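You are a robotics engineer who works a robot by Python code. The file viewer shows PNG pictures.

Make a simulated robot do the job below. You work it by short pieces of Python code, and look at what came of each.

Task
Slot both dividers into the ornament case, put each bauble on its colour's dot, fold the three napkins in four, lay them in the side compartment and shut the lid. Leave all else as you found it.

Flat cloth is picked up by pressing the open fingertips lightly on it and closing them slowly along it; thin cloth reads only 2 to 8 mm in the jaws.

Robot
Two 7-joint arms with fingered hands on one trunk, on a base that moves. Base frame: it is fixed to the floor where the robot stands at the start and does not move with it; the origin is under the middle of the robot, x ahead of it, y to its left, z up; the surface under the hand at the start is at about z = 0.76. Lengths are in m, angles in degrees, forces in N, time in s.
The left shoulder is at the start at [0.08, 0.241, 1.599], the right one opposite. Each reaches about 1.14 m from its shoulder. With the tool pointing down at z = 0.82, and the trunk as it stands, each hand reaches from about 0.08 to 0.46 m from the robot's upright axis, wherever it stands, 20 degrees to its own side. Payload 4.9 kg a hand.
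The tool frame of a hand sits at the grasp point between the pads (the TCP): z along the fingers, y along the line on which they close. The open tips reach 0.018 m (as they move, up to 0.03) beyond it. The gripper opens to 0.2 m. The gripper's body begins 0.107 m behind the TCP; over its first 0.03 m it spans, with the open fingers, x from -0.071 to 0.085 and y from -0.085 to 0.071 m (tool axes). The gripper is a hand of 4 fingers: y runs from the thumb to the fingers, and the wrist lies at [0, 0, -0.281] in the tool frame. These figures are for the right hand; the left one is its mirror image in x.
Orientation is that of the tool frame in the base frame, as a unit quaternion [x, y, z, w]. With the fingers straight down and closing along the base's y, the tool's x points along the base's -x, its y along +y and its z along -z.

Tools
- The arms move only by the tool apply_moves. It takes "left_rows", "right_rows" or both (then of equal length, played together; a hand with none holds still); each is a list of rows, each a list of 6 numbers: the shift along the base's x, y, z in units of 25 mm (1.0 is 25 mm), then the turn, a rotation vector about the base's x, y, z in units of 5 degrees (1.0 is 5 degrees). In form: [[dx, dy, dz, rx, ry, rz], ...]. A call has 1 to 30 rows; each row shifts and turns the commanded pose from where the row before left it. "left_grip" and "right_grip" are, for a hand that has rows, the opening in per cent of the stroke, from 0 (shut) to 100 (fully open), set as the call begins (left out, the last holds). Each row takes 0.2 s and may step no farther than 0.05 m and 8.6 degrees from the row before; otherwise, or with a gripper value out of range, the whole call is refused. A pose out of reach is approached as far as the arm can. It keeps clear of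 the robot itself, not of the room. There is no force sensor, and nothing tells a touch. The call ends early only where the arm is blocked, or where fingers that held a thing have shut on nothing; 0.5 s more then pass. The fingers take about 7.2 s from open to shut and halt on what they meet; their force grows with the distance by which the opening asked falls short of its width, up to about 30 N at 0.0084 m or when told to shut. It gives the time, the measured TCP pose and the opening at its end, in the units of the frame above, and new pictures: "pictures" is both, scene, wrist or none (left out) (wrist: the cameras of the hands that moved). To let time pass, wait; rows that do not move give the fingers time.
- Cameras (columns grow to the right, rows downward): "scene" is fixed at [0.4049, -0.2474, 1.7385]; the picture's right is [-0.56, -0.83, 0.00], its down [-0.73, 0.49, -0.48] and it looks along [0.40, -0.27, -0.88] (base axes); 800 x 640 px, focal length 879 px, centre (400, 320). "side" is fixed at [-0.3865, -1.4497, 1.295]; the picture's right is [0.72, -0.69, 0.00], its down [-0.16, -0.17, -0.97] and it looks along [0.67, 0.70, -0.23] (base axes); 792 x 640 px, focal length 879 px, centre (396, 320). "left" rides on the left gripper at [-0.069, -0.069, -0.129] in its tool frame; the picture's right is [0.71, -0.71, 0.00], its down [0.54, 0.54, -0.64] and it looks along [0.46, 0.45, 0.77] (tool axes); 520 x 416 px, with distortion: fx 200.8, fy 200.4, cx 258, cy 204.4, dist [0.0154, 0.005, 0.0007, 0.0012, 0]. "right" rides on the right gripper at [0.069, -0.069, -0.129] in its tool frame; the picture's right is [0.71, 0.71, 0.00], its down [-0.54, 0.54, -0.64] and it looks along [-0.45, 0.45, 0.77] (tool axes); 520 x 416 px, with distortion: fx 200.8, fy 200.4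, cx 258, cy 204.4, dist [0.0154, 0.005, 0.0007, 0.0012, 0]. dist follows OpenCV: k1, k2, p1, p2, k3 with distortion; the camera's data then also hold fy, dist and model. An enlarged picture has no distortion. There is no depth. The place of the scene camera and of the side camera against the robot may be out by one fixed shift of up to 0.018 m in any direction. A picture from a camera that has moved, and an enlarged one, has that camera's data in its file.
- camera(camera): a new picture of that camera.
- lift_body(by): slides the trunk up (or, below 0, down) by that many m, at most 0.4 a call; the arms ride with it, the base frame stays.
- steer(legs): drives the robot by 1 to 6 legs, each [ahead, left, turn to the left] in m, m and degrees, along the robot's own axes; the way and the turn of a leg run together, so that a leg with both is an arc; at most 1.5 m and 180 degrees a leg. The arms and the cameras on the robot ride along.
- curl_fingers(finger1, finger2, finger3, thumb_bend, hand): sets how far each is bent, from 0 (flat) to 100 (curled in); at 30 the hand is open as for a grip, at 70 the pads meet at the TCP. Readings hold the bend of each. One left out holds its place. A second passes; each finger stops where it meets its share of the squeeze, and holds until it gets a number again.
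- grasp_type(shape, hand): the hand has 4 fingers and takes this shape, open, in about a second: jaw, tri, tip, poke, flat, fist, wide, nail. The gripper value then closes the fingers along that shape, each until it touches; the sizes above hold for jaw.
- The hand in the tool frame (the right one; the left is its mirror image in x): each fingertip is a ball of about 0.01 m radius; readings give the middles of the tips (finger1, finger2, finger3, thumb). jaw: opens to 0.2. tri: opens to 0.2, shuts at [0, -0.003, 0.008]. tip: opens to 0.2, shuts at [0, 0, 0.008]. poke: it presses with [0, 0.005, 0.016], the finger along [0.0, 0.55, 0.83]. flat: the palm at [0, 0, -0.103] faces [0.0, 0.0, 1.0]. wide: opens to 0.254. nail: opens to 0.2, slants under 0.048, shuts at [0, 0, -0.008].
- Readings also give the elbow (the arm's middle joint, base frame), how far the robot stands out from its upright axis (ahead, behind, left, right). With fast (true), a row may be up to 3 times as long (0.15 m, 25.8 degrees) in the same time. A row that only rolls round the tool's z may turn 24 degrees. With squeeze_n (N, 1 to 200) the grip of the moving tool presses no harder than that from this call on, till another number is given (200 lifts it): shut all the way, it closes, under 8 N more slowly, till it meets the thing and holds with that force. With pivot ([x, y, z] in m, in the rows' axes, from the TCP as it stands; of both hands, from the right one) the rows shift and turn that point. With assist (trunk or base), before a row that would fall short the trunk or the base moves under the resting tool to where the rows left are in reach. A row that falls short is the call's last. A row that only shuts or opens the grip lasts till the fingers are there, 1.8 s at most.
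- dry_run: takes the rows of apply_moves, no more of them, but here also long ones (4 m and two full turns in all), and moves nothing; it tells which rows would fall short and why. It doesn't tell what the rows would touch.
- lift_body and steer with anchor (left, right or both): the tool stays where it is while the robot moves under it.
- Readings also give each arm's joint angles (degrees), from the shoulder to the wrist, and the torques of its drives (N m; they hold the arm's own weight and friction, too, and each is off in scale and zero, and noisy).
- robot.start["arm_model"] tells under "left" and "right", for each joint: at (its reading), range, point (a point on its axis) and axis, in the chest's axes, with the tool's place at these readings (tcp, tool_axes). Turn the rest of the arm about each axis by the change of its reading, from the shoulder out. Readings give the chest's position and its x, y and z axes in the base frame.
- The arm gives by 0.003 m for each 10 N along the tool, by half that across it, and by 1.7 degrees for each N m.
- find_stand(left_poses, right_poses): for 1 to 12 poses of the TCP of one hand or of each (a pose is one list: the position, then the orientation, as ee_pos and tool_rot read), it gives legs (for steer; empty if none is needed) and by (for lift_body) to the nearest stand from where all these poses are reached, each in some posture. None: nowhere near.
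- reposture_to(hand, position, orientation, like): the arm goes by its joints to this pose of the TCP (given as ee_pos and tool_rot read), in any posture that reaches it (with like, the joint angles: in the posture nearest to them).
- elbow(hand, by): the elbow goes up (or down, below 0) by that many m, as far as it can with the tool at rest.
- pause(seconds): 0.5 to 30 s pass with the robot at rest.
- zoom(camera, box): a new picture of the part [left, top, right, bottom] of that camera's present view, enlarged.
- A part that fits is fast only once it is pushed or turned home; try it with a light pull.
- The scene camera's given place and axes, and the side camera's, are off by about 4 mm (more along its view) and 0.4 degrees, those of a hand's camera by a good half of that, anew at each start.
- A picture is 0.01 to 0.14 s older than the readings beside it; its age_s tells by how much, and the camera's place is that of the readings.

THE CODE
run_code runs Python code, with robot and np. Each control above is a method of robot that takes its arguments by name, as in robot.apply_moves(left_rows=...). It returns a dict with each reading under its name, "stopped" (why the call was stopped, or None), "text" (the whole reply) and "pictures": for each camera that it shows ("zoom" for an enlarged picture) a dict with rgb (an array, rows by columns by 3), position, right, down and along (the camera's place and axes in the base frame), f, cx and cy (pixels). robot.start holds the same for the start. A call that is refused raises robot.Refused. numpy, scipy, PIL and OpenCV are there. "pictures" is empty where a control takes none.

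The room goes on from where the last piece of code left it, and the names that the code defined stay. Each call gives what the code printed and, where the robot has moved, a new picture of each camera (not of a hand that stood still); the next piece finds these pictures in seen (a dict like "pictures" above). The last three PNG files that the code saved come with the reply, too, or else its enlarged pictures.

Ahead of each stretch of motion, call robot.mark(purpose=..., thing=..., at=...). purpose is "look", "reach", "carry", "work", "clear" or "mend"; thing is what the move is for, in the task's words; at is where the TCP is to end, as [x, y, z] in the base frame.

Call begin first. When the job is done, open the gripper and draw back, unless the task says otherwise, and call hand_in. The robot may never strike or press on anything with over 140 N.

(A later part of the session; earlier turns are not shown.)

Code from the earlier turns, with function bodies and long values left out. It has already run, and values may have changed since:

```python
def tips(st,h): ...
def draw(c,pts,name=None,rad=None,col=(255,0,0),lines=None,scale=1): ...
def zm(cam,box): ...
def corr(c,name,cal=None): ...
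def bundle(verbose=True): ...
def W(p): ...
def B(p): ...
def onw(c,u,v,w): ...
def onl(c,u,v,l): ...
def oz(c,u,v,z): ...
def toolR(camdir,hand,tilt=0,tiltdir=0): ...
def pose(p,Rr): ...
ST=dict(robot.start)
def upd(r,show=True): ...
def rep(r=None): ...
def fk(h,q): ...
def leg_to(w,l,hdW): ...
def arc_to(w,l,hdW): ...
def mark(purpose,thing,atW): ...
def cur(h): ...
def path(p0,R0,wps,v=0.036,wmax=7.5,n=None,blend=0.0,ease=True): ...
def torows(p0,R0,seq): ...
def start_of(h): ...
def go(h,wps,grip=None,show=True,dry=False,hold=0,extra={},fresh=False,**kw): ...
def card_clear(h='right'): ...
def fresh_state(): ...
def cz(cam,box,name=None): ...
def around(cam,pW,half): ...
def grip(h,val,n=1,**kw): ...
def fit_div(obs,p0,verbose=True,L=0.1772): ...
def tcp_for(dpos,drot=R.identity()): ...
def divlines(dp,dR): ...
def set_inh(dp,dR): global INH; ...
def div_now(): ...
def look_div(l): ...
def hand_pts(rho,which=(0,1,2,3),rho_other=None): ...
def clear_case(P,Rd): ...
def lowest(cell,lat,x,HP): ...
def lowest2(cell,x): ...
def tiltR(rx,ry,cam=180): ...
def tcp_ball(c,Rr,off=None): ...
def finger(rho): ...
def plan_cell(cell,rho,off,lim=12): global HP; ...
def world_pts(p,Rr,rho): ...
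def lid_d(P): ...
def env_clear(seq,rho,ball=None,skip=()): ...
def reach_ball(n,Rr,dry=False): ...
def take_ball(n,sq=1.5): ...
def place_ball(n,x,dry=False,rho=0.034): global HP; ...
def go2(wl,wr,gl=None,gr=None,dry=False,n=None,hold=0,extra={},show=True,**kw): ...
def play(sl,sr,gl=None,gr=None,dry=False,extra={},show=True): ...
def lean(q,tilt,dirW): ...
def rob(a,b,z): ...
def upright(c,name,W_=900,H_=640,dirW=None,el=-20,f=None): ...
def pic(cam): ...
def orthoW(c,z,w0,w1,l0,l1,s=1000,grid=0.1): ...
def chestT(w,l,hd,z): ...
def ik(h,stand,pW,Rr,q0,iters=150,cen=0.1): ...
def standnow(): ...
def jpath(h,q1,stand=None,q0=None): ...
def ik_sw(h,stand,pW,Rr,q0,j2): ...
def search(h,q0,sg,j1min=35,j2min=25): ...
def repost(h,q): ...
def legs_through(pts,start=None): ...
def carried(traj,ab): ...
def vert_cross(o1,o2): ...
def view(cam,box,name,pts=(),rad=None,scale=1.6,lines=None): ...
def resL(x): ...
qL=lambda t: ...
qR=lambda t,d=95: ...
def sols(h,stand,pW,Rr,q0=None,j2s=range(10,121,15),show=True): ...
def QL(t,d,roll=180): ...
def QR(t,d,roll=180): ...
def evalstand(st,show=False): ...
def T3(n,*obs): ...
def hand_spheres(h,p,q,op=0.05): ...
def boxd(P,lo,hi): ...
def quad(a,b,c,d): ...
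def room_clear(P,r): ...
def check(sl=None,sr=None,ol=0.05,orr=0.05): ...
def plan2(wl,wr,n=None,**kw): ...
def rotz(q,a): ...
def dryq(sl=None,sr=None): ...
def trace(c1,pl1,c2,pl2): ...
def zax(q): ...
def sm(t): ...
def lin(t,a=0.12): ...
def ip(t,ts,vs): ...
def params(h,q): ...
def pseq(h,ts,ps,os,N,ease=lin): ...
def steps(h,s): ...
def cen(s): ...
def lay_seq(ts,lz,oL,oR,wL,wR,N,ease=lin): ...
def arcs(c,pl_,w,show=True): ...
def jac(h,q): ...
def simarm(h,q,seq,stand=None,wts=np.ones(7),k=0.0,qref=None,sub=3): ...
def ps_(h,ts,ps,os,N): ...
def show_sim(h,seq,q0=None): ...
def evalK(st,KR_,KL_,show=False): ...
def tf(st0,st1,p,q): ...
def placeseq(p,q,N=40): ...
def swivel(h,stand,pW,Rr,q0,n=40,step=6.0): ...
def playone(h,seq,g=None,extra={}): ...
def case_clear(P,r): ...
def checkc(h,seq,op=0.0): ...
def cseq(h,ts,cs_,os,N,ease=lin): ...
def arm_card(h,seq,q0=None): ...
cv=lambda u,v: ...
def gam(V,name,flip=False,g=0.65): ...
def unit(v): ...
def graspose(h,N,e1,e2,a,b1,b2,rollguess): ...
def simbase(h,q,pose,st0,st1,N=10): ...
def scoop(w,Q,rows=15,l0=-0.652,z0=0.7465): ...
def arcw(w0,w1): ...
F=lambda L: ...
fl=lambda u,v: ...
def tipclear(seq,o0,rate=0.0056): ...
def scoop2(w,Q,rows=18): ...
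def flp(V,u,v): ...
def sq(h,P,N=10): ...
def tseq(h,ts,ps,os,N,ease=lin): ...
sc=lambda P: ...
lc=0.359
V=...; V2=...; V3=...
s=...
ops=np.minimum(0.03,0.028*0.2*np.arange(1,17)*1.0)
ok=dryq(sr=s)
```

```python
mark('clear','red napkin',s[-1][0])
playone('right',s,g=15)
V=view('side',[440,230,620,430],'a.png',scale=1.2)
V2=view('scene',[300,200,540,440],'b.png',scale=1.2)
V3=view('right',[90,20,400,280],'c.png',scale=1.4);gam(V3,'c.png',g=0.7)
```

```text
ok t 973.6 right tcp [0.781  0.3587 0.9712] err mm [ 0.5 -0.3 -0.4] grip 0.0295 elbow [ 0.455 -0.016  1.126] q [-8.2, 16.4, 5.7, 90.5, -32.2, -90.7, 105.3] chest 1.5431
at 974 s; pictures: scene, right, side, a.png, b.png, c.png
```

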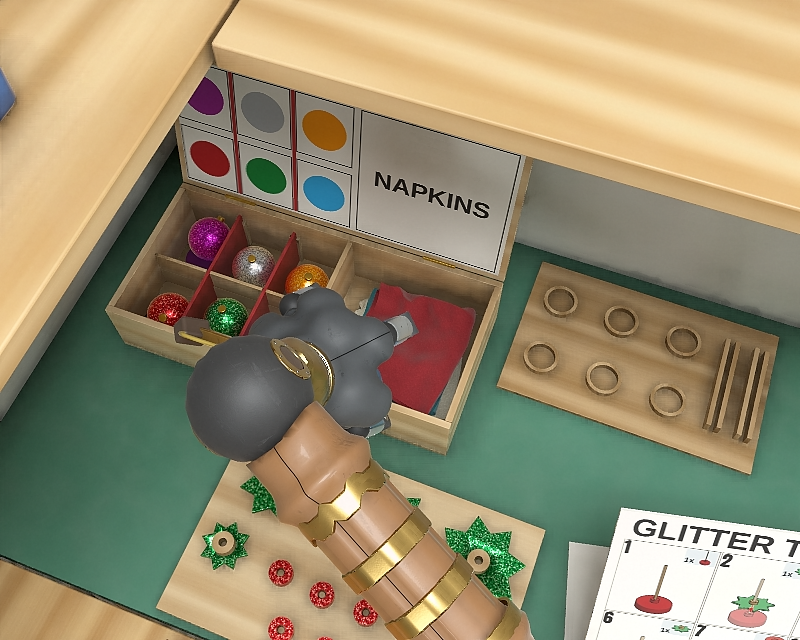

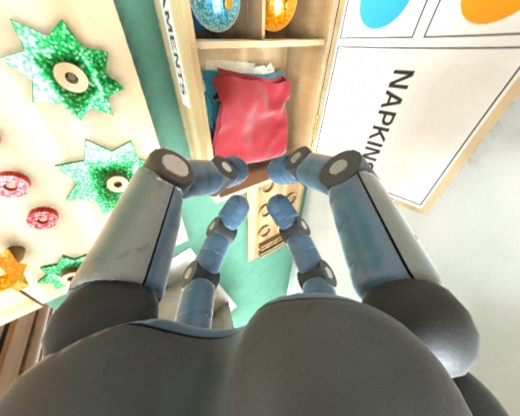

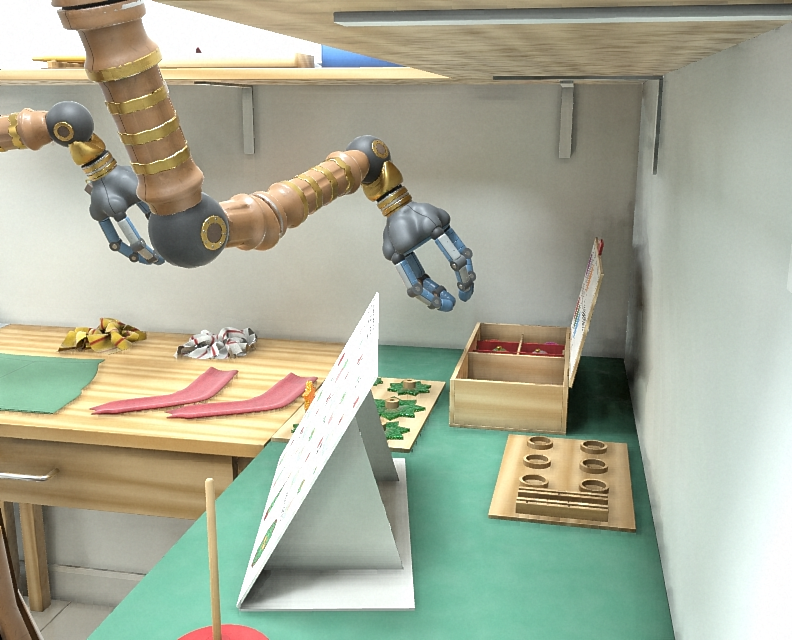

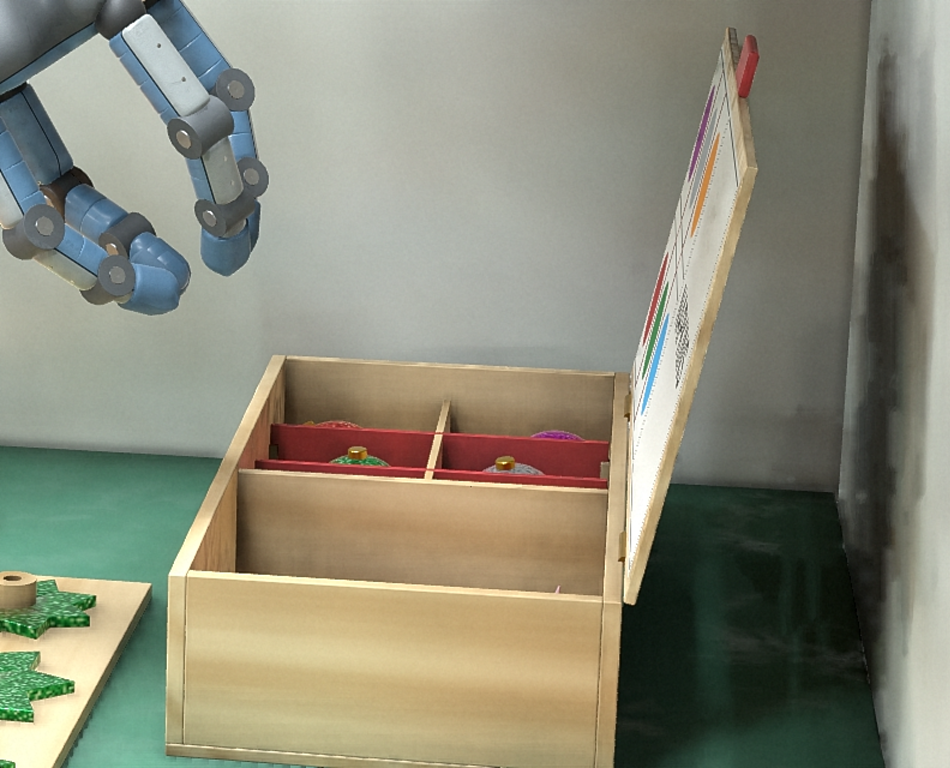

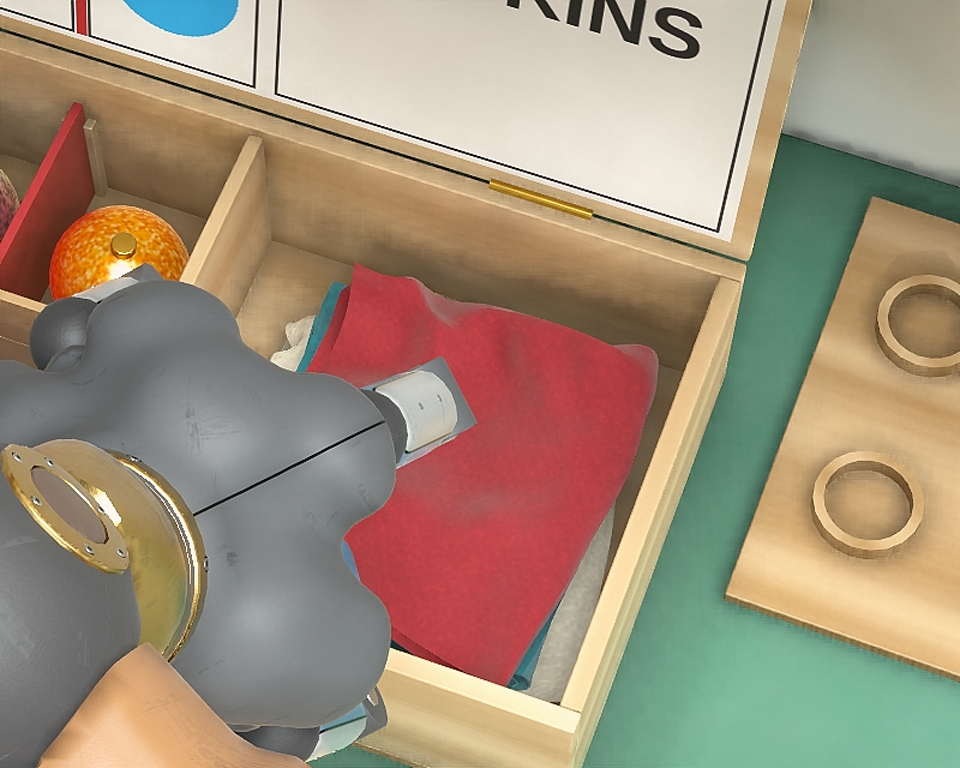

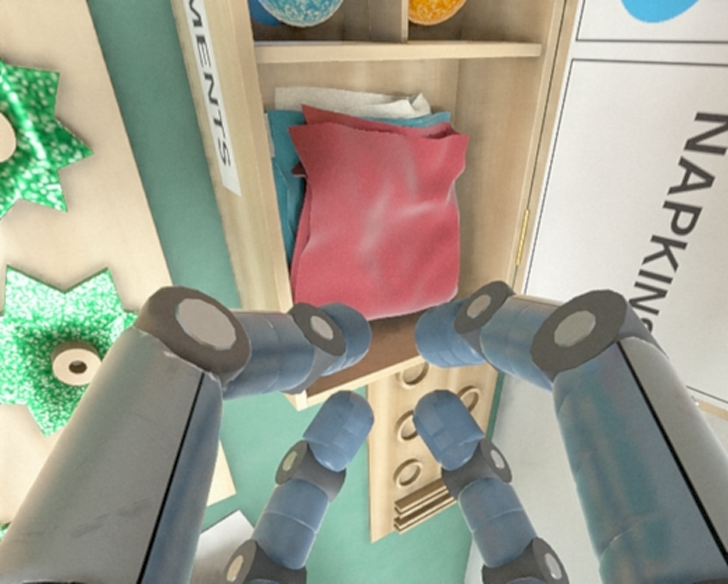

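```python
Vr=view('right',[185,50,315,180],'a.png',scale=1.8);gam(Vr,'a.png',g=1.3)
Vs=view('side',[570,225,625,295],'b.png',scale=1.4)
Vc=view('scene',[120,190,350,380],'c.png',scale=1.2)
```

```text
at 974 s; pictures: a.png, b.png, c.png
```

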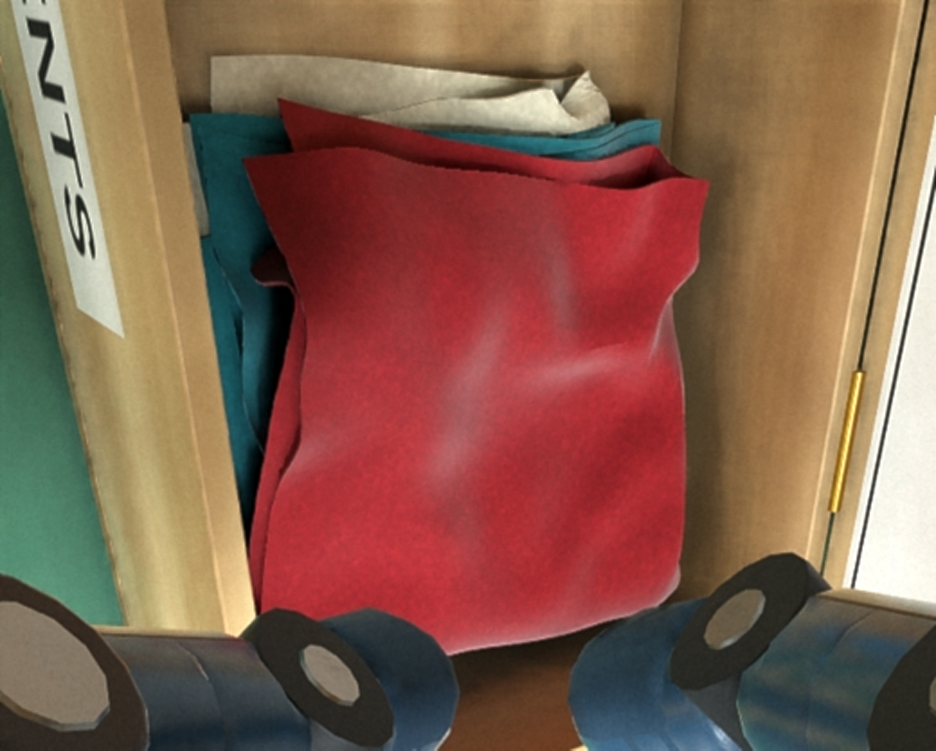

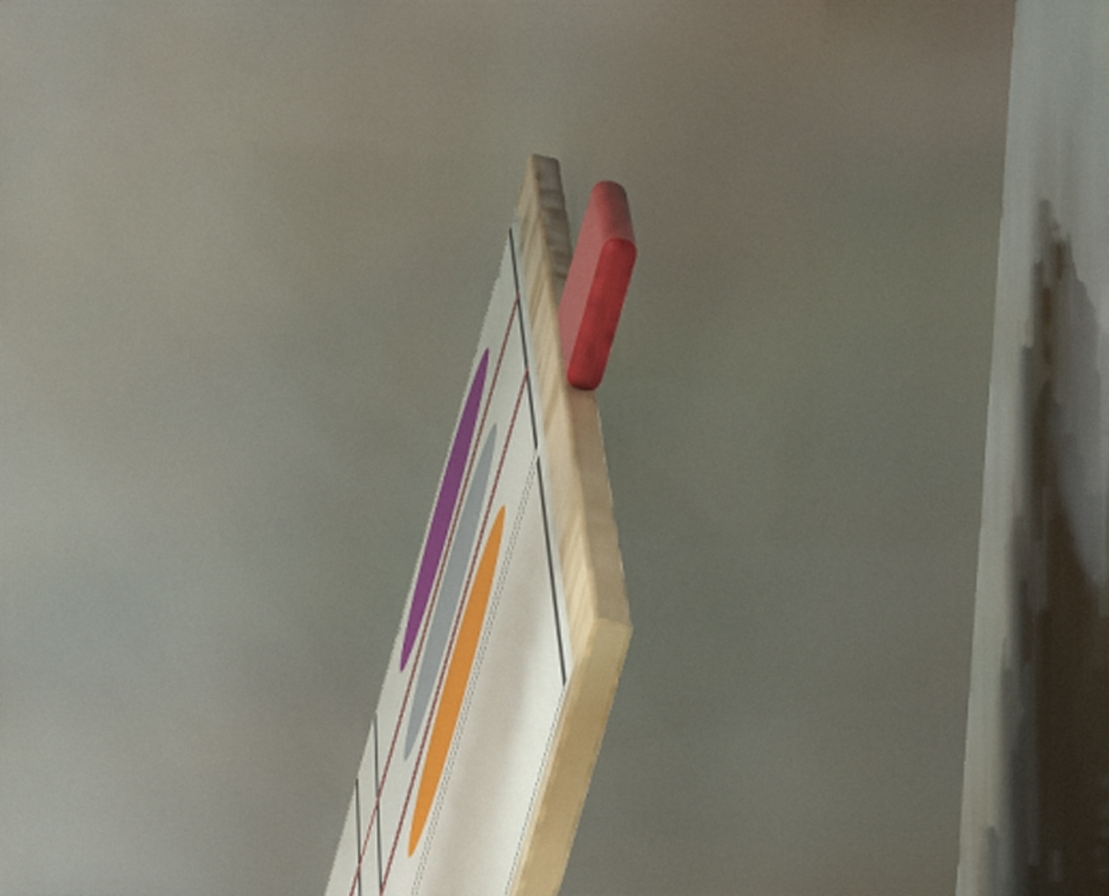

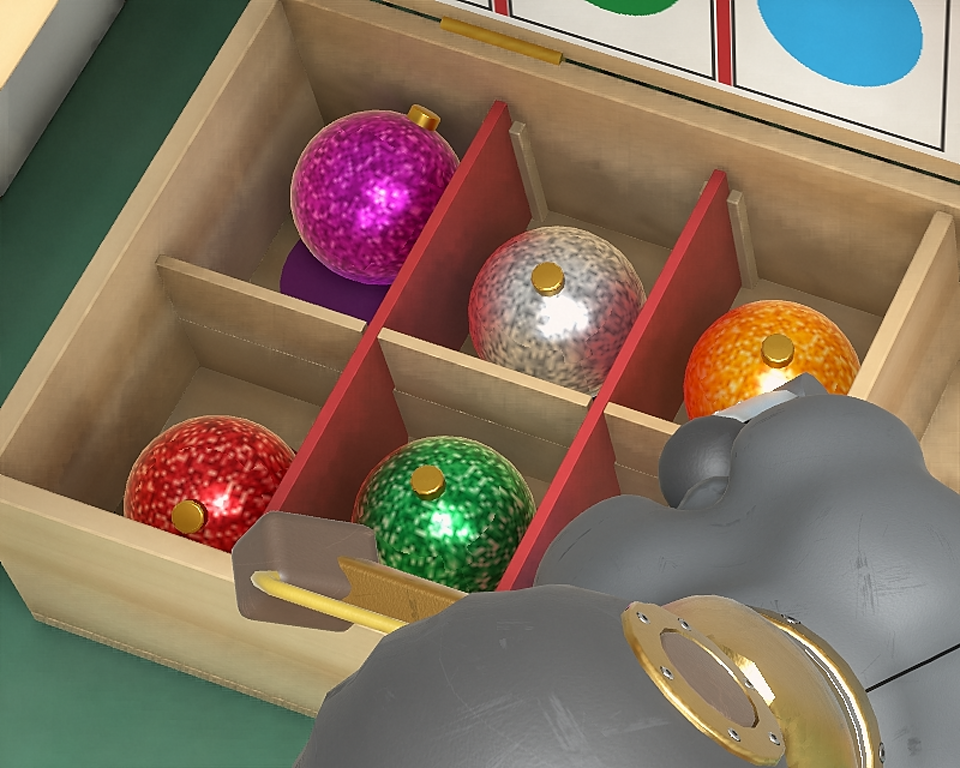

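```python
for uv in [(245,158),(278,99),(252,270),(708,180),(660,148),(680,590),(450,655),(262,610)]:
    print(uv,oz(Vr,*uv,0.795).round(3),oz(Vr,*uv,0.81).round(3))
# lid corners
print('near inner',onl(Vs,597,619,0.259).round(4),'near outer',onl(Vs,632,626,0.259).round(4))
print('far inner',onl(Vs,533,154,0.679).round(4),'far outer',onl(Vs,559,159,0.679).round(4))
for l_ in(0.43,0.435,0.44,0.445):
    print(l_,'tab near base in/out',onl(Vs,567,385,l_).round(4),onl(Vs,600,390,l_).round(4),'top in/out',onl(Vs,609,238,l_).round(4),onl(Vs,638,243,l_).round(4))
for l_ in(0.49,0.495,0.50,0.505):
    print(l_,'tab far top',onl(Vs,595,181,l_).round(4),onl(Vs,624,184,l_).round(4))
Vh=view('side',[545,365,590,405],'b.png',scale=1.2)
Vr2=view('right',[205,60,245,110],'a.png',scale=1.6);gam(Vr2,'a.png',g=1.0)
Vr3=view('right',[330,0,520,220],'c.png',scale=1.6);gam(Vr3,'c.png',g=1.0)
```

```text
(245, 158) [0.83  0.416 0.795] [0.824 0.418 0.81 ]
(278, 99) [0.839 0.426 0.795] [0.832 0.428 0.81 ]
(252, 270) [0.828 0.394 0.795] [0.822 0.397 0.81 ]
(708, 180) [0.968 0.4   0.795] [0.954 0.404 0.81 ]
(660, 148) [0.949 0.409 0.795] [0.937 0.412 0.81 ]
(680, 590) [0.973 0.276 0.795] [0.959 0.285 0.81 ]
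(450, 655) [0.878 0.279 0.795] [0.869 0.289 0.81 ]
(262, 610) [0.818 0.311 0.795] [0.813 0.319 0.81 ]
near inner [1.0256 0.259  1.0358] near outer [1.0299 0.259  1.0351]
far inner [1.0266 0.679  1.0353] far outer [1.0307 0.679  1.0346]
0.43 tab near base in/out [1.0259 0.43   1.0378] [1.0304 0.43   1.0373] top in/out [1.0304 0.43   1.0584] [1.0343 0.43   1.0578]
0.435 tab near base in/out [1.0261 0.435  1.037 ] [1.0306 0.435  1.0365] top in/out [1.0306 0.435  1.0577] [1.0345 0.435  1.0571]
0.44 tab near base in/out [1.0262 0.44   1.0362] [1.0307 0.44   1.0357] top in/out [1.0308 0.44   1.057 ] [1.0347 0.44   1.0564]
0.445 tab near base in/out [1.0264 0.445  1.0354] [1.0309 0.445  1.0349] top in/out [1.0309 0.445  1.0562] [1.0349 0.445  1.0557]
0.49 tab far top [1.0301 0.49   1.0578] [1.0342 0.49   1.0575]
0.495 tab far top [1.0303 0.495  1.0571] [1.0343 0.495  1.0568]
0.5 tab far top [1.0304 0.5    1.0564] [1.0345 0.5    1.0561]
0.505 tab far top [1.0306 0.505  1.0557] [1.0347 0.505  1.0554]
at 974 s; pictures: b.png, a.png, c.png
```

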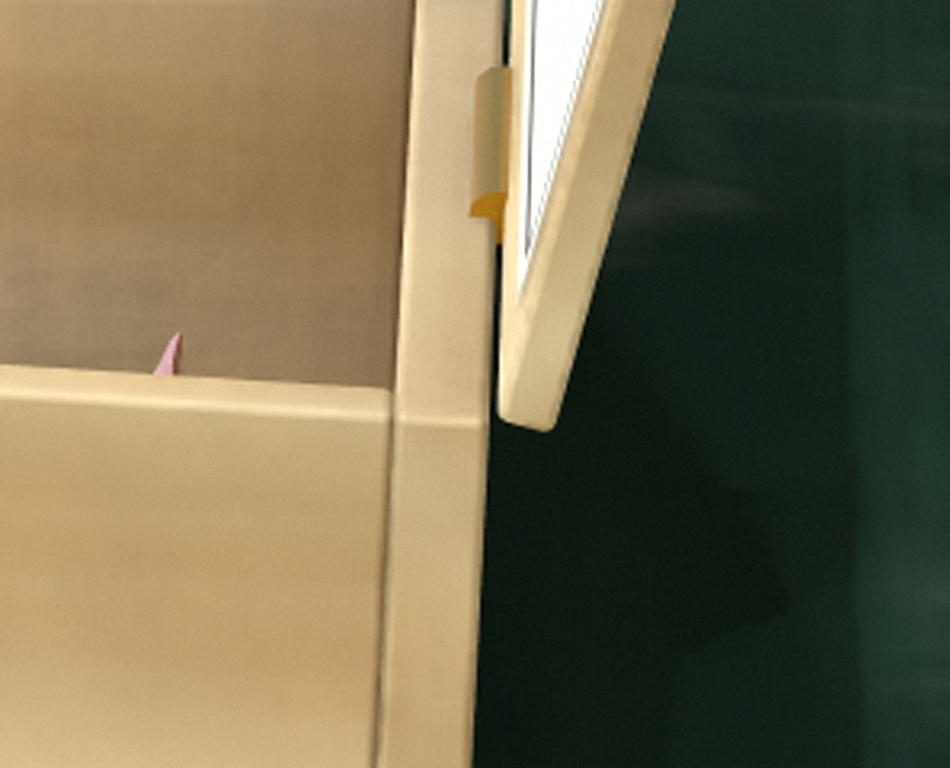

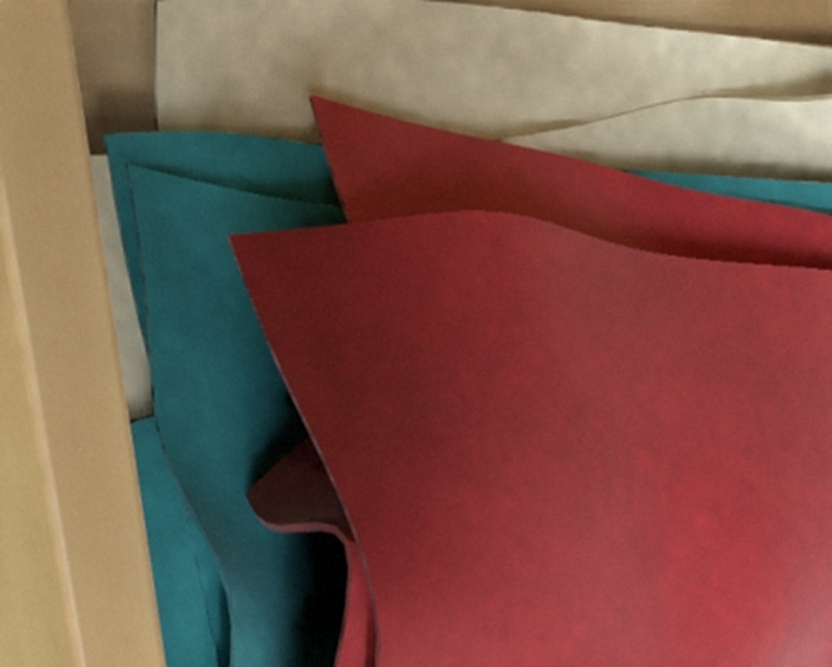

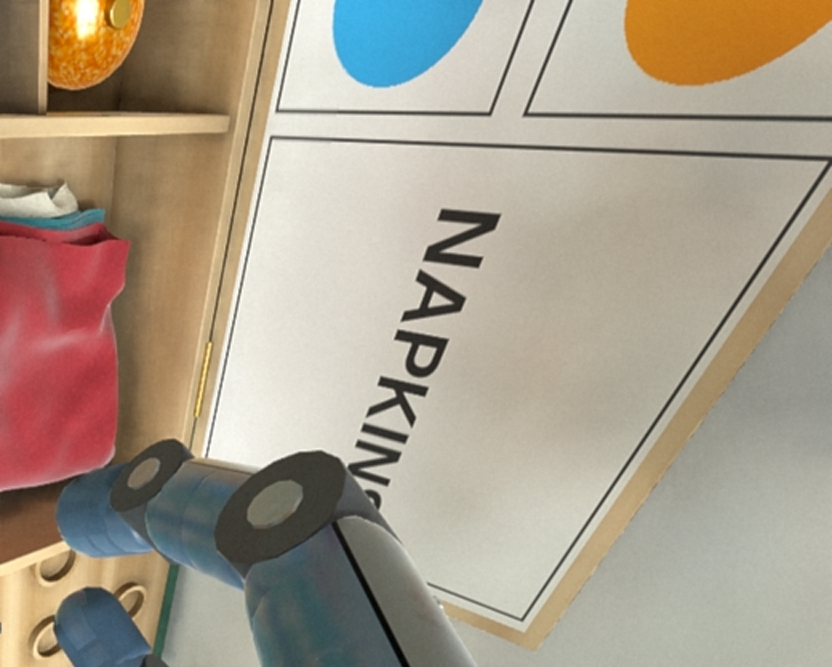

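```python
c0=W(Vc['position'])
for nm,uv,rp in [('purple',(378,196),87),('silver',(558,312),89),('orange',(772,386),88),('red',(214,503),90),('green',(445,524),91)]:
    p=oz(Vc,*uv,0.795);d=np.linalg.norm(p-c0);r_=rp*d/Vc['f'];p=oz(Vc,*uv,0.766+r_);print(nm,p.round(3),round(r_,4))
print('dot edge pts',[oz(Vc,*uv,0.7665).round(3) for uv in[(298,241),(283,265),(280,290),(390,285)]])
print('hinge',onl(Vh,498,413,0.259).round(4),onl(Vh,488,423,0.259).round(4),onl(Vh,555,428,0.259).round(4))
Vc2=view('scene',[160,200,260,290],'a.png',scale=1.5,pts=[(0.932,0.634,0.766),(0.934,0.637,0.766)])
```

```text
purple [0.947 0.634 0.794] 0.0282
silver [0.928 0.562 0.794] 0.0279
orange [0.927 0.49  0.793] 0.0271
red [0.83  0.63  0.794] 0.0279
green [0.848 0.562 0.794] 0.0278
dot edge pts [array([0.937, 0.663, 0.766]), array([0.927, 0.664, 0.766]), array([0.919, 0.66 , 0.766]), array([0.933, 0.628, 0.766])]
hinge [0.9849 0.259  0.8457] [0.9841 0.259  0.8447] [0.9897 0.259  0.8447]
at 974 s; pictures: a.png
```

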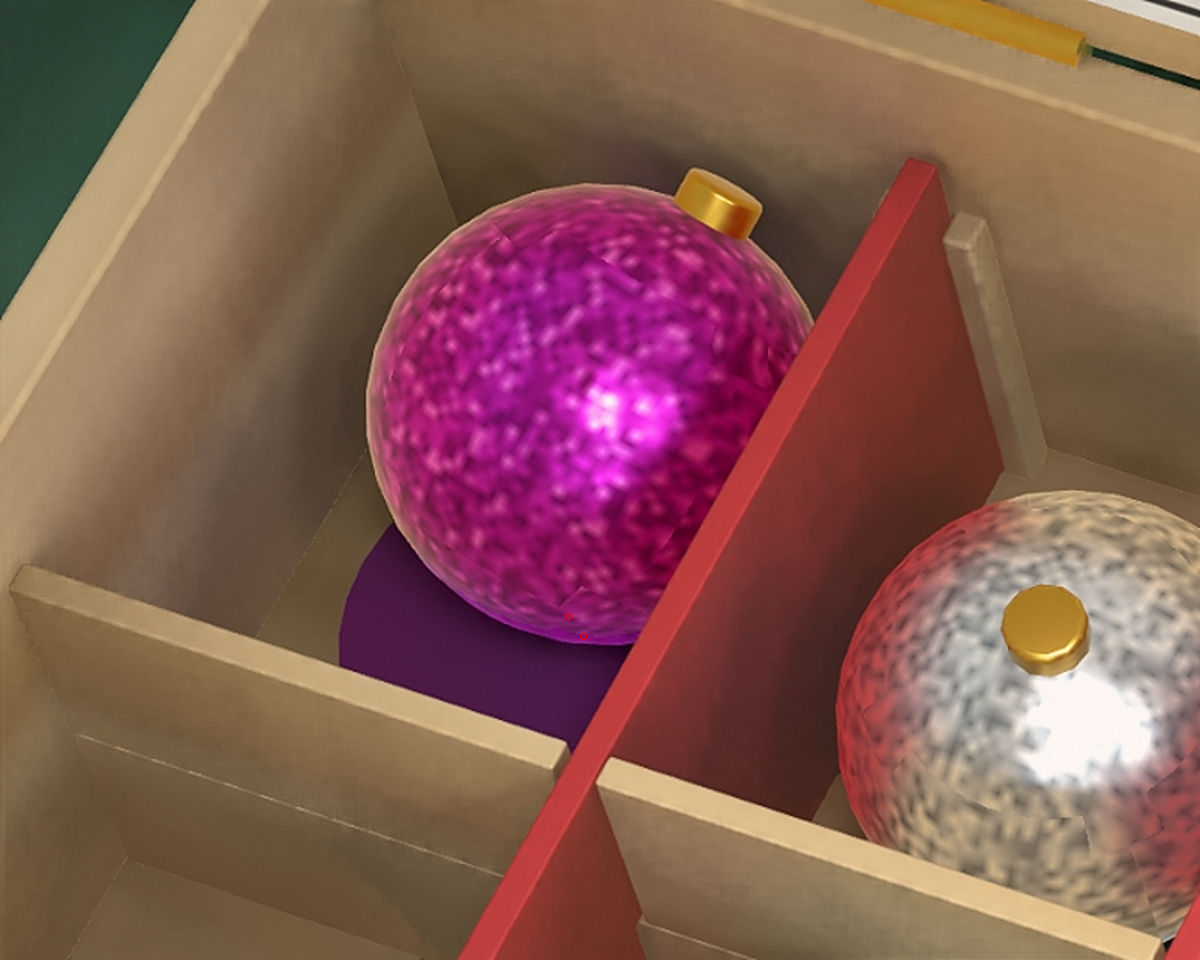

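```python
HG=np.array([0.9848,0.8453]);LT=0.469
def chain(op):
    rt=0.01+op/2;rk=0.052+op*0.3;rm=(rt+rk)/2+0.002
    return np.array([(rt,0.008,0.010),(rm,-0.017,0.012),(rk,-0.045,0.014),(0.055,-0.105,0.013)])
def fing(p,q,op):
    ch=chain(op);C=np.vstack([np.linspace(ch[i],ch[i+1],7) for i in range(3)]);out=[]
    for ux,uy in((1,0),(-1,0),(0,1),(0,-1)):
        out.append((np.array(p)+W(q.apply(np.c_[ux*C[:,0],uy*C[:,0],C[:,1]])),C[:,2]))
    return out
p,q=cur('right')
pts=[f[0][i] for f in fing(p,q,0.0295) for i in(0,6,13,20)]
V=view('side',[375,200,495,320],'a.png',scale=1.3,pts=pts)
c=pic('side')
print('bracket',onw(c,655,170,1.10).round(3),onw(c,655,80,1.10).round(3),oz(c,495,78,1.333).round(3))
print('shoulder',(chestT(*standnow())[0]+fk('right',np.array(ST['right_joint angles']))[0]@chestT(*standnow())[1].T).round(3))
```

```text
bracket [1.1   0.294 1.196] [1.1   0.411 1.335] [0.854 0.216 1.333]
shoulder [[ 0.396 -0.17   1.655]
 [ 0.396 -0.17   1.544]
 [ 0.409 -0.133  1.416]
 [ 0.455 -0.013  1.127]
 [ 0.511  0.113  1.126]
 [ 0.622  0.358  1.208]
 [ 0.662  0.358  1.15 ]]
at 974 s; pictures: a.png
```

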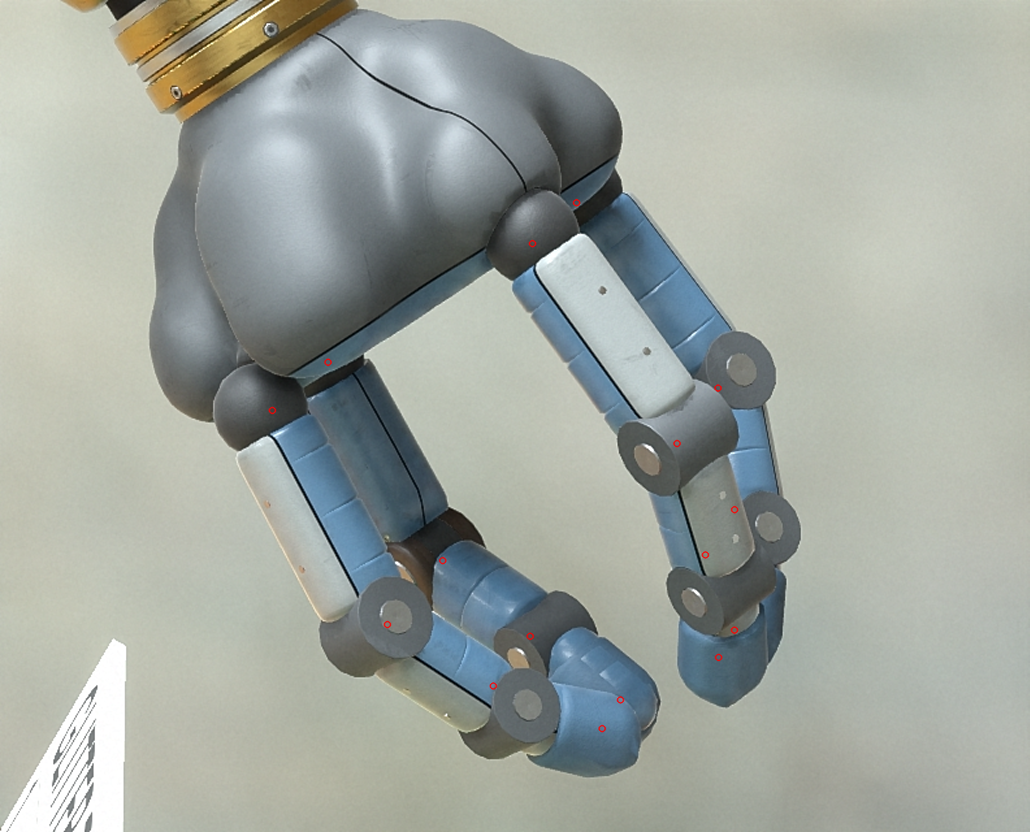

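```python
def lidframe(phi):
    f=np.radians(phi);return np.array([-np.cos(f),0,np.sin(f)]),np.array([np.sin(f),0,np.cos(f)])
H3=np.array([HG[0],0,HG[1]])
def lid_d(P,r,phi):
    er,en=lidframe(phi);X=np.c_[(P-H3)@er,P[:,1],(P-H3)@en]
    return np.minimum(boxd(X,(0,0.259,0),(0.1955,0.679,0.0047)),boxd(X,(0.19,0.444,0),(0.217,0.494,0.0047)))-r
def updn(p,q,op,phi):
    F=fing(p,q,op);er,en=lidframe(phi);o=np.argsort([f[0][0]@en for f in F])
    return [min(lid_d(*F[i],phi).min() for i in idx) for idx in(o[2:],o[:2])],[( (F[i][0][0]-H3)@er,F[i][0][0][1]-LT,(F[i][0][0]-H3)@en) for i in o]
def hpose(phi,rc,nc,lam,d=0,roll=90):
    er,en=lidframe(phi);c=H3+rc*er+nc*en+[0,LT,0];q=QR(lam,d,roll);return c-0.008*zax(q),q
for lam,d,roll,op,rc,nc in[(38,0,90,0.09,0.152,0.009),(38,0,90,0.10,0.150,0.008),(36,0,90,0.09,0.152,0.007),(38,15,90,0.095,0.152,0.008),(38,15,78,0.095,0.152,0.008),(38,15,102,0.095,0.152,0.008)]:
    P=hpose(102.1,rc,nc,lam,d,roll);cl,tp=updn(*P,op,102.1)
    print(lam,d,roll,op,'tcp',P[0].round(3),'clear up/low',np.round(cl,4),'tips',np.round(tp,3).tolist())
    s=tseq('right',[0,1],[P[0]],[(lam,d,roll)],15);show_sim('right',s);arm_card('right',s[-1:],q0=simarm('right',ST['right_joint angles'],s)[0][-1]);check(sr=s[-1:],orr=op)
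```

```text
38 0 90 0.09 tcp [1.021 0.469 0.998] clear up/low [0.0071 0.0059] tips [[0.122, -0.039, -0.016], [0.122, 0.039, -0.016], [0.182, 0.039, 0.034], [0.182, -0.039, 0.034]]
right end [  7.  51.   6.  34. -38. -64. 107.] elbow [0.61 0.14 1.3 ] min margin [ 99.  73. 140.  32. 126.  25.  65.] J2 range 17.0 51.0
arm-card 0.226 arm-shelf 0.011
clear: {'Rshelf': (0.044, 0), 'Rwall': (0.039, 0)}
38 0 90 0.1 tcp [1.019 0.469 0.997] clear up/low [0.0077 0.0092] tips [[0.117, -0.042, -0.019], [0.117, 0.042, -0.019], [0.183, 0.042, 0.035], [0.183, -0.042, 0.035]]
right end [  6.  51.   6.  34. -38. -64. 107.] elbow [0.61 0.14 1.29] min margin [ 99.  73. 140.  32. 126.  25.  65.] J2 range 17.0 51.0
arm-card 0.225 arm-shelf 0.013
clear: {'Rshelf': (0.046, 0), 'Rwall': (0.038, 0)}
36 0 90 0.09 tcp [1.019 0.469 0.999] clear up/low [0.0068 0.009 ] tips [[0.123, -0.039, -0.019], [0.123, 0.039, -0.019], [0.181, 0.039, 0.033], [0.181, -0.039, 0.033]]
right end [  7.  52.   7.  34. -36. -65. 106.] elbow [0.61 0.14 1.3 ] min margin [ 99.  72. 139.  32. 128.  25.  66.] J2 range 17.0 52.0
arm-card 0.23 arm-shelf 0.004
clear: {'Rshelf': (0.038, 0), 'Rwall': (0.04, 0)}
38 15 90 0.095 tcp [1.02  0.468 0.999] clear up/low [-0.0048 -0.0033] tips [[0.119, 0.031, -0.027], [0.123, -0.048, -0.007], [0.181, 0.048, 0.023], [0.185, -0.031, 0.043]]
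right end [  8.  43.   7.  50. -28. -62.  86.] elbow [0.59 0.1  1.24] min margin [ 99.  81. 140.  48. 132.  25.  67.] J2 range 17.0 43.0
arm-card 0.176 arm-shelf 0.033
clear: {'Rshelf': (0.044, 0), 'Rwall': (0.029, 0)}
38 15 78 0.095 tcp [1.02  0.468 0.999] clear up/low [0.0065 0.0037] tips [[0.126, 0.04, -0.023], [0.117, -0.04, -0.014], [0.187, 0.04, 0.03], [0.178, -0.04, 0.039]]
right end [  7.  43.   9.  50. -29. -62.  97.] elbow [0.59 0.1  1.24] min margin [ 99.  81. 138.  48. 132.  25.  67.] J2 range 17.0 43.0
arm-card 0.178 arm-shelf 0.033
clear: {'Rshelf': (0.044, 0), 'Rwall': (0.034, 0)}
38 15 102 0.095 tcp [1.02  0.468 0.999] clear up/low [-0.0126 -0.0109] tips [[0.114, 0.02, -0.03], [0.131, -0.053, 0.001], [0.173, 0.053, 0.015], [0.19, -0.02, 0.046]]
right end [  9.  43.   5.  50. -27. -62.  74.] elbow [0.59 0.1  1.24] min margin [ 98.  81. 141.  48. 132.  25.  67.] J2 range 17.0 43.0
arm-card 0.175 arm-shelf 0.033
clear: {'Rshelf': (0.044, 0), 'Rwall': (0.026, 0)}
at 974 s; pictures: none, as the robot has not moved
```

```python
OP=0.098
def playrange(P,op,phi0):
    ph=np.arange(max(phi0-30,-6),min(phi0+30,112),0.25);F=fing(*P,op);er,en=lidframe(phi0)
    o=np.argsort([f[0][0]@en for f in F]);lo=np.vstack([F[i][0] for i in o[:2]]);up=np.vstack([F[i][0] for i in o[2:]]);rr=np.r_[F[0][1],F[0][1]]
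    dl=np.array([lid_d(lo,rr,a).min() for a in ph]);du=np.array([lid_d(up,rr,a).min() for a in ph])
    return (ph[dl<0].max() if (dl<0).any() else None),(ph[du<0].min() if (du<0).any() else None)
hook=hpose(102.1,0.150,0.009,38,15,76)
print(updn(*hook,OP,102.1))
sA=cseq('right',[0,.55,1],[(0.895,0.44,1.04),(0.995,LT,1.048)],[(45,10,81),(47,15,77)],14)
print(steps('right',sA));qA=show_sim('right',sA);arm_card('right',sA);check(sr=sA,orr=OP)
opsA=np.minimum(OP,0.03+0.0056*np.arange(0,14))
print('A',[round(min(updn(*P,o,102.1)[0]),3) for P,o in zip(sA,opsA)])
sB=pseq('right',[0,.35,.6,1],[cen(sA[-1]),(1.018,LT,1.04),(1.025,LT,1.018),cen(hook)],[(47,15,77),(44,15,77),(41,15,76),(38,15,76)],7);sB=[(p-0.008*zax(q),q) for p,q in sB]
print('B',[np.round(updn(*P,OP,102.1)[0],3).tolist() for P in sB]);qB=show_sim('right',sB,qA);arm_card('right',sB,qA);check(sr=sB,orr=OP)
KC=np.array([(102.1,0.150,0.009,38,15,76),(92,0.150,0.008,48,12,81),(82,0.151,0.008,58,8,86),(72,0.153,0.008,62,4,89),(55,0.160,0.012,63,0,90),(42,0.170,0.016,63,0,90)])
tC=(102.1-KC[:,0])/60.1
sC=[hpose(*ip(t,tC,KC)) for t in np.linspace(0,1,17)[1:]]
for t,P in zip(np.linspace(0,1,17)[1:],sC):
    k=ip(t,tC,KC);print(k.round(2),playrange(P,OP,k[0]),np.round([x[0] for x in updn(*P,OP,k[0])[1]],3))
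qC=show_sim('right',sC,qB);arm_card('right',sC,qB);check(sr=sC,orr=OP)
```

```text
([np.float64(0.0079924760547334), np.float64(0.004422127398119247)], [(np.float64(0.12411525202685873), np.float64(0.04265209647968282), np.float64(-0.022492514797246538)), (np.float64(0.11313550944383581), np.float64(-0.03966627388828892), np.float64(-0.014422127398119248)), (np.float64(0.18686449055616414), np.float64(0.03966627388828892), np.float64(0.032422127398119324)), (np.float64(0.17588474797314133), np.float64(-0.04265209647968282), np.float64(0.04049251479724659))])
(np.float64(0.026), np.float64(2.3))
right end [  3.  35.   7.  66. -34. -65. 101.] elbow [0.55 0.08 1.2 ] min margin [ 99.  83. 140.  58. 127.  25.  66.] J2 range 17.0 35.0
arm-card 0.163 arm-shelf 0.017
clear: {'Rshelf': (0.019, 13), 'Rwall': (0.066, 13)}
A [np.float64(0.195), np.float64(0.184), np.float64(0.17), np.float64(0.156), np.float64(0.142), np.float64(0.126), np.float64(0.11), np.float64(0.092), np.float64(0.075), np.float64(0.058), np.float64(0.041), np.float64(0.024), np.float64(0.014), np.float64(0.012)]
B [[0.012, 0.032], [0.014, 0.021], [0.014, 0.014], [0.012, 0.009], [0.011, 0.007], [0.01, 0.005], [0.008, 0.004]]
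right end [  7.  43.   9.  49. -29. -61.  99.] elbow [0.59 0.11 1.25] min margin [100.  81. 138.  47. 131.  50.  72.] J2 range 36.0 43.0
arm-card 0.165 arm-shelf 0.014
clear: {'Rshelf': (0.016, 1), 'Rwall': (0.034, 6)}
[98.34  0.15  0.01 41.71 14.   77.85] (np.float64(95.84375), np.float64(101.34375)) [0.124 0.113 0.187 0.176]
[94.59  0.15  0.01 45.43 12.86 79.71] (np.float64(92.08749999999999), np.float64(97.33749999999999)) [0.123 0.114 0.186 0.177]
[90.83  0.15  0.01 49.22 11.59 81.6 ] (np.float64(88.33125), np.float64(93.33125)) [0.123 0.114 0.186 0.177]
[87.07  0.15  0.01 53.45 10.1  83.61] (np.float64(84.82499999999999), np.float64(89.32499999999999)) [0.122 0.114 0.186 0.178]
[83.32  0.15  0.01 57.11  8.54 85.46] (np.float64(80.81875), np.float64(85.56875)) [0.122 0.116 0.186 0.18 ]
[79.56  0.15  0.01 59.34  6.98 86.92] (np.float64(76.5625), np.float64(82.3125)) [0.123 0.117 0.185 0.18 ]
[75.81  0.15  0.01 61.06  5.38 88.21] (np.float64(72.05624999999999), np.float64(79.05624999999999)) [0.124 0.12  0.184 0.181]
[72.05  0.15  0.01 61.99  4.02 88.99] (np.float64(67.3), np.float64(76.05)) [0.125 0.123 0.183 0.181]
[68.29  0.15  0.01 62.37  2.83 89.36] (np.float64(62.79374999999999), np.float64(73.54374999999999)) [0.128 0.126 0.182 0.18 ]
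[64.54  0.16  0.01 62.67  1.65 89.65] (np.float64(58.537499999999994), np.float64(70.7875)) [0.131 0.13  0.181 0.18 ]
[60.78  0.16  0.01 62.87  0.68 89.87] (np.float64(54.53124999999999), np.float64(68.53125)) [0.134 0.134 0.181 0.18 ]
[57.02  0.16  0.01 62.98  0.09 89.98] (np.float64(50.774999999999984), np.float64(65.77499999999998)) [0.138 0.138 0.18  0.18 ]
[53.27  0.16  0.01 63.    0.   90.  ] (np.float64(47.26874999999999), np.float64(63.01874999999999)) [0.143 0.143 0.179 0.179]
[49.51  0.16  0.01 63.    0.   90.  ] (np.float64(43.51249999999999), np.float64(60.26249999999999)) [0.148 0.148 0.18  0.18 ]
[45.76  0.17  0.01 63.    0.   90.  ] (np.float64(40.256249999999994), np.float64(57.506249999999994)) [0.153 0.153 0.18  0.18 ]
[42.    0.17  0.02 63.    0.   90.  ] (np.float64(36.74999999999999), np.float64(54.49999999999999)) [0.159 0.159 0.181 0.181]
right end [ -7.  31.  -2.  53. -62. -71. 132.] elbow [0.49 0.08 1.18] min margin [100.  84. 139.  50. 102.  44.  40.] J2 range 31.0 40.0
arm-card 0.152 arm-shelf 0.048
clear: {'Rshelf': (0.056, 0), 'Rwall': (0.045, 0)}
at 974 s; pictures: none, as the robot has not moved
```

```python
sA=cseq('right',[0,.55,1],[(0.89,0.44,1.04),(0.992,LT,1.049)],[(46,10,81),(49,15,77)],15)
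opsA=np.minimum(OP,0.03+0.0056*np.arange(0,15))
print('A',[round(float(min(updn(*P,o,102.1)[0])),3) for P,o in zip(sA,opsA)])
arm_card('right',sA);ok=dryq(sr=sA)
if ok:
    mark('reach','lid of the ornament case',hook[0])
    playone('right',sA,g=OP/0.2*100)
    print(ST['right_fingertips'])
    p,q=cur('right');op=ST['right_grip_width']
    pts=[f[0][i] for f in fing(p,q,op) for i in(0,6,13,20)]
    V=view('side',[500,160,640,310],'a.png',scale=1.2,pts=pts)
    c=pic('right');er,en=lidframe(102.1)
    tabp=[H3+r_*er+[0,l_,0] for r_,l_ in[(0.1955,0.444),(0.217,0.444),(0.217,0.494),(0.1955,0.494),(0.1955,0.40),(0.1955,0.54)]]
    V2=view('right',[130,60,400,300],'b.png',scale=1.5,pts=tabp)
    V3=view('scene',[300,240,520,440],'c.png',scale=1.0)
```

```text
A [0.196, 0.186, 0.175, 0.163, 0.15, 0.136, 0.122, 0.106, 0.09, 0.074, 0.058, 0.042, 0.026, 0.016, 0.014]
arm-card 0.16 arm-shelf 0.023
15 every row is in reach
ok t 977.6 right tcp [0.9863 0.4672 1.0537] err mm [ 0.2 -0.2 -0.5] grip 0.0975 elbow [0.541 0.073 1.195] q [2.5, 34.0, 6.6, 68.2, -36.1, -64.2, 101.7] chest 1.5431
[[0.0592, -0.0004, 0.0078], [-0.0008, 0.058, 0.0076], [-0.0578, 0.0002, 0.0074], [0.0, -0.0584, 0.0076]]
at 978 s; pictures: scene, right, side, a.png, b.png, c.png
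```

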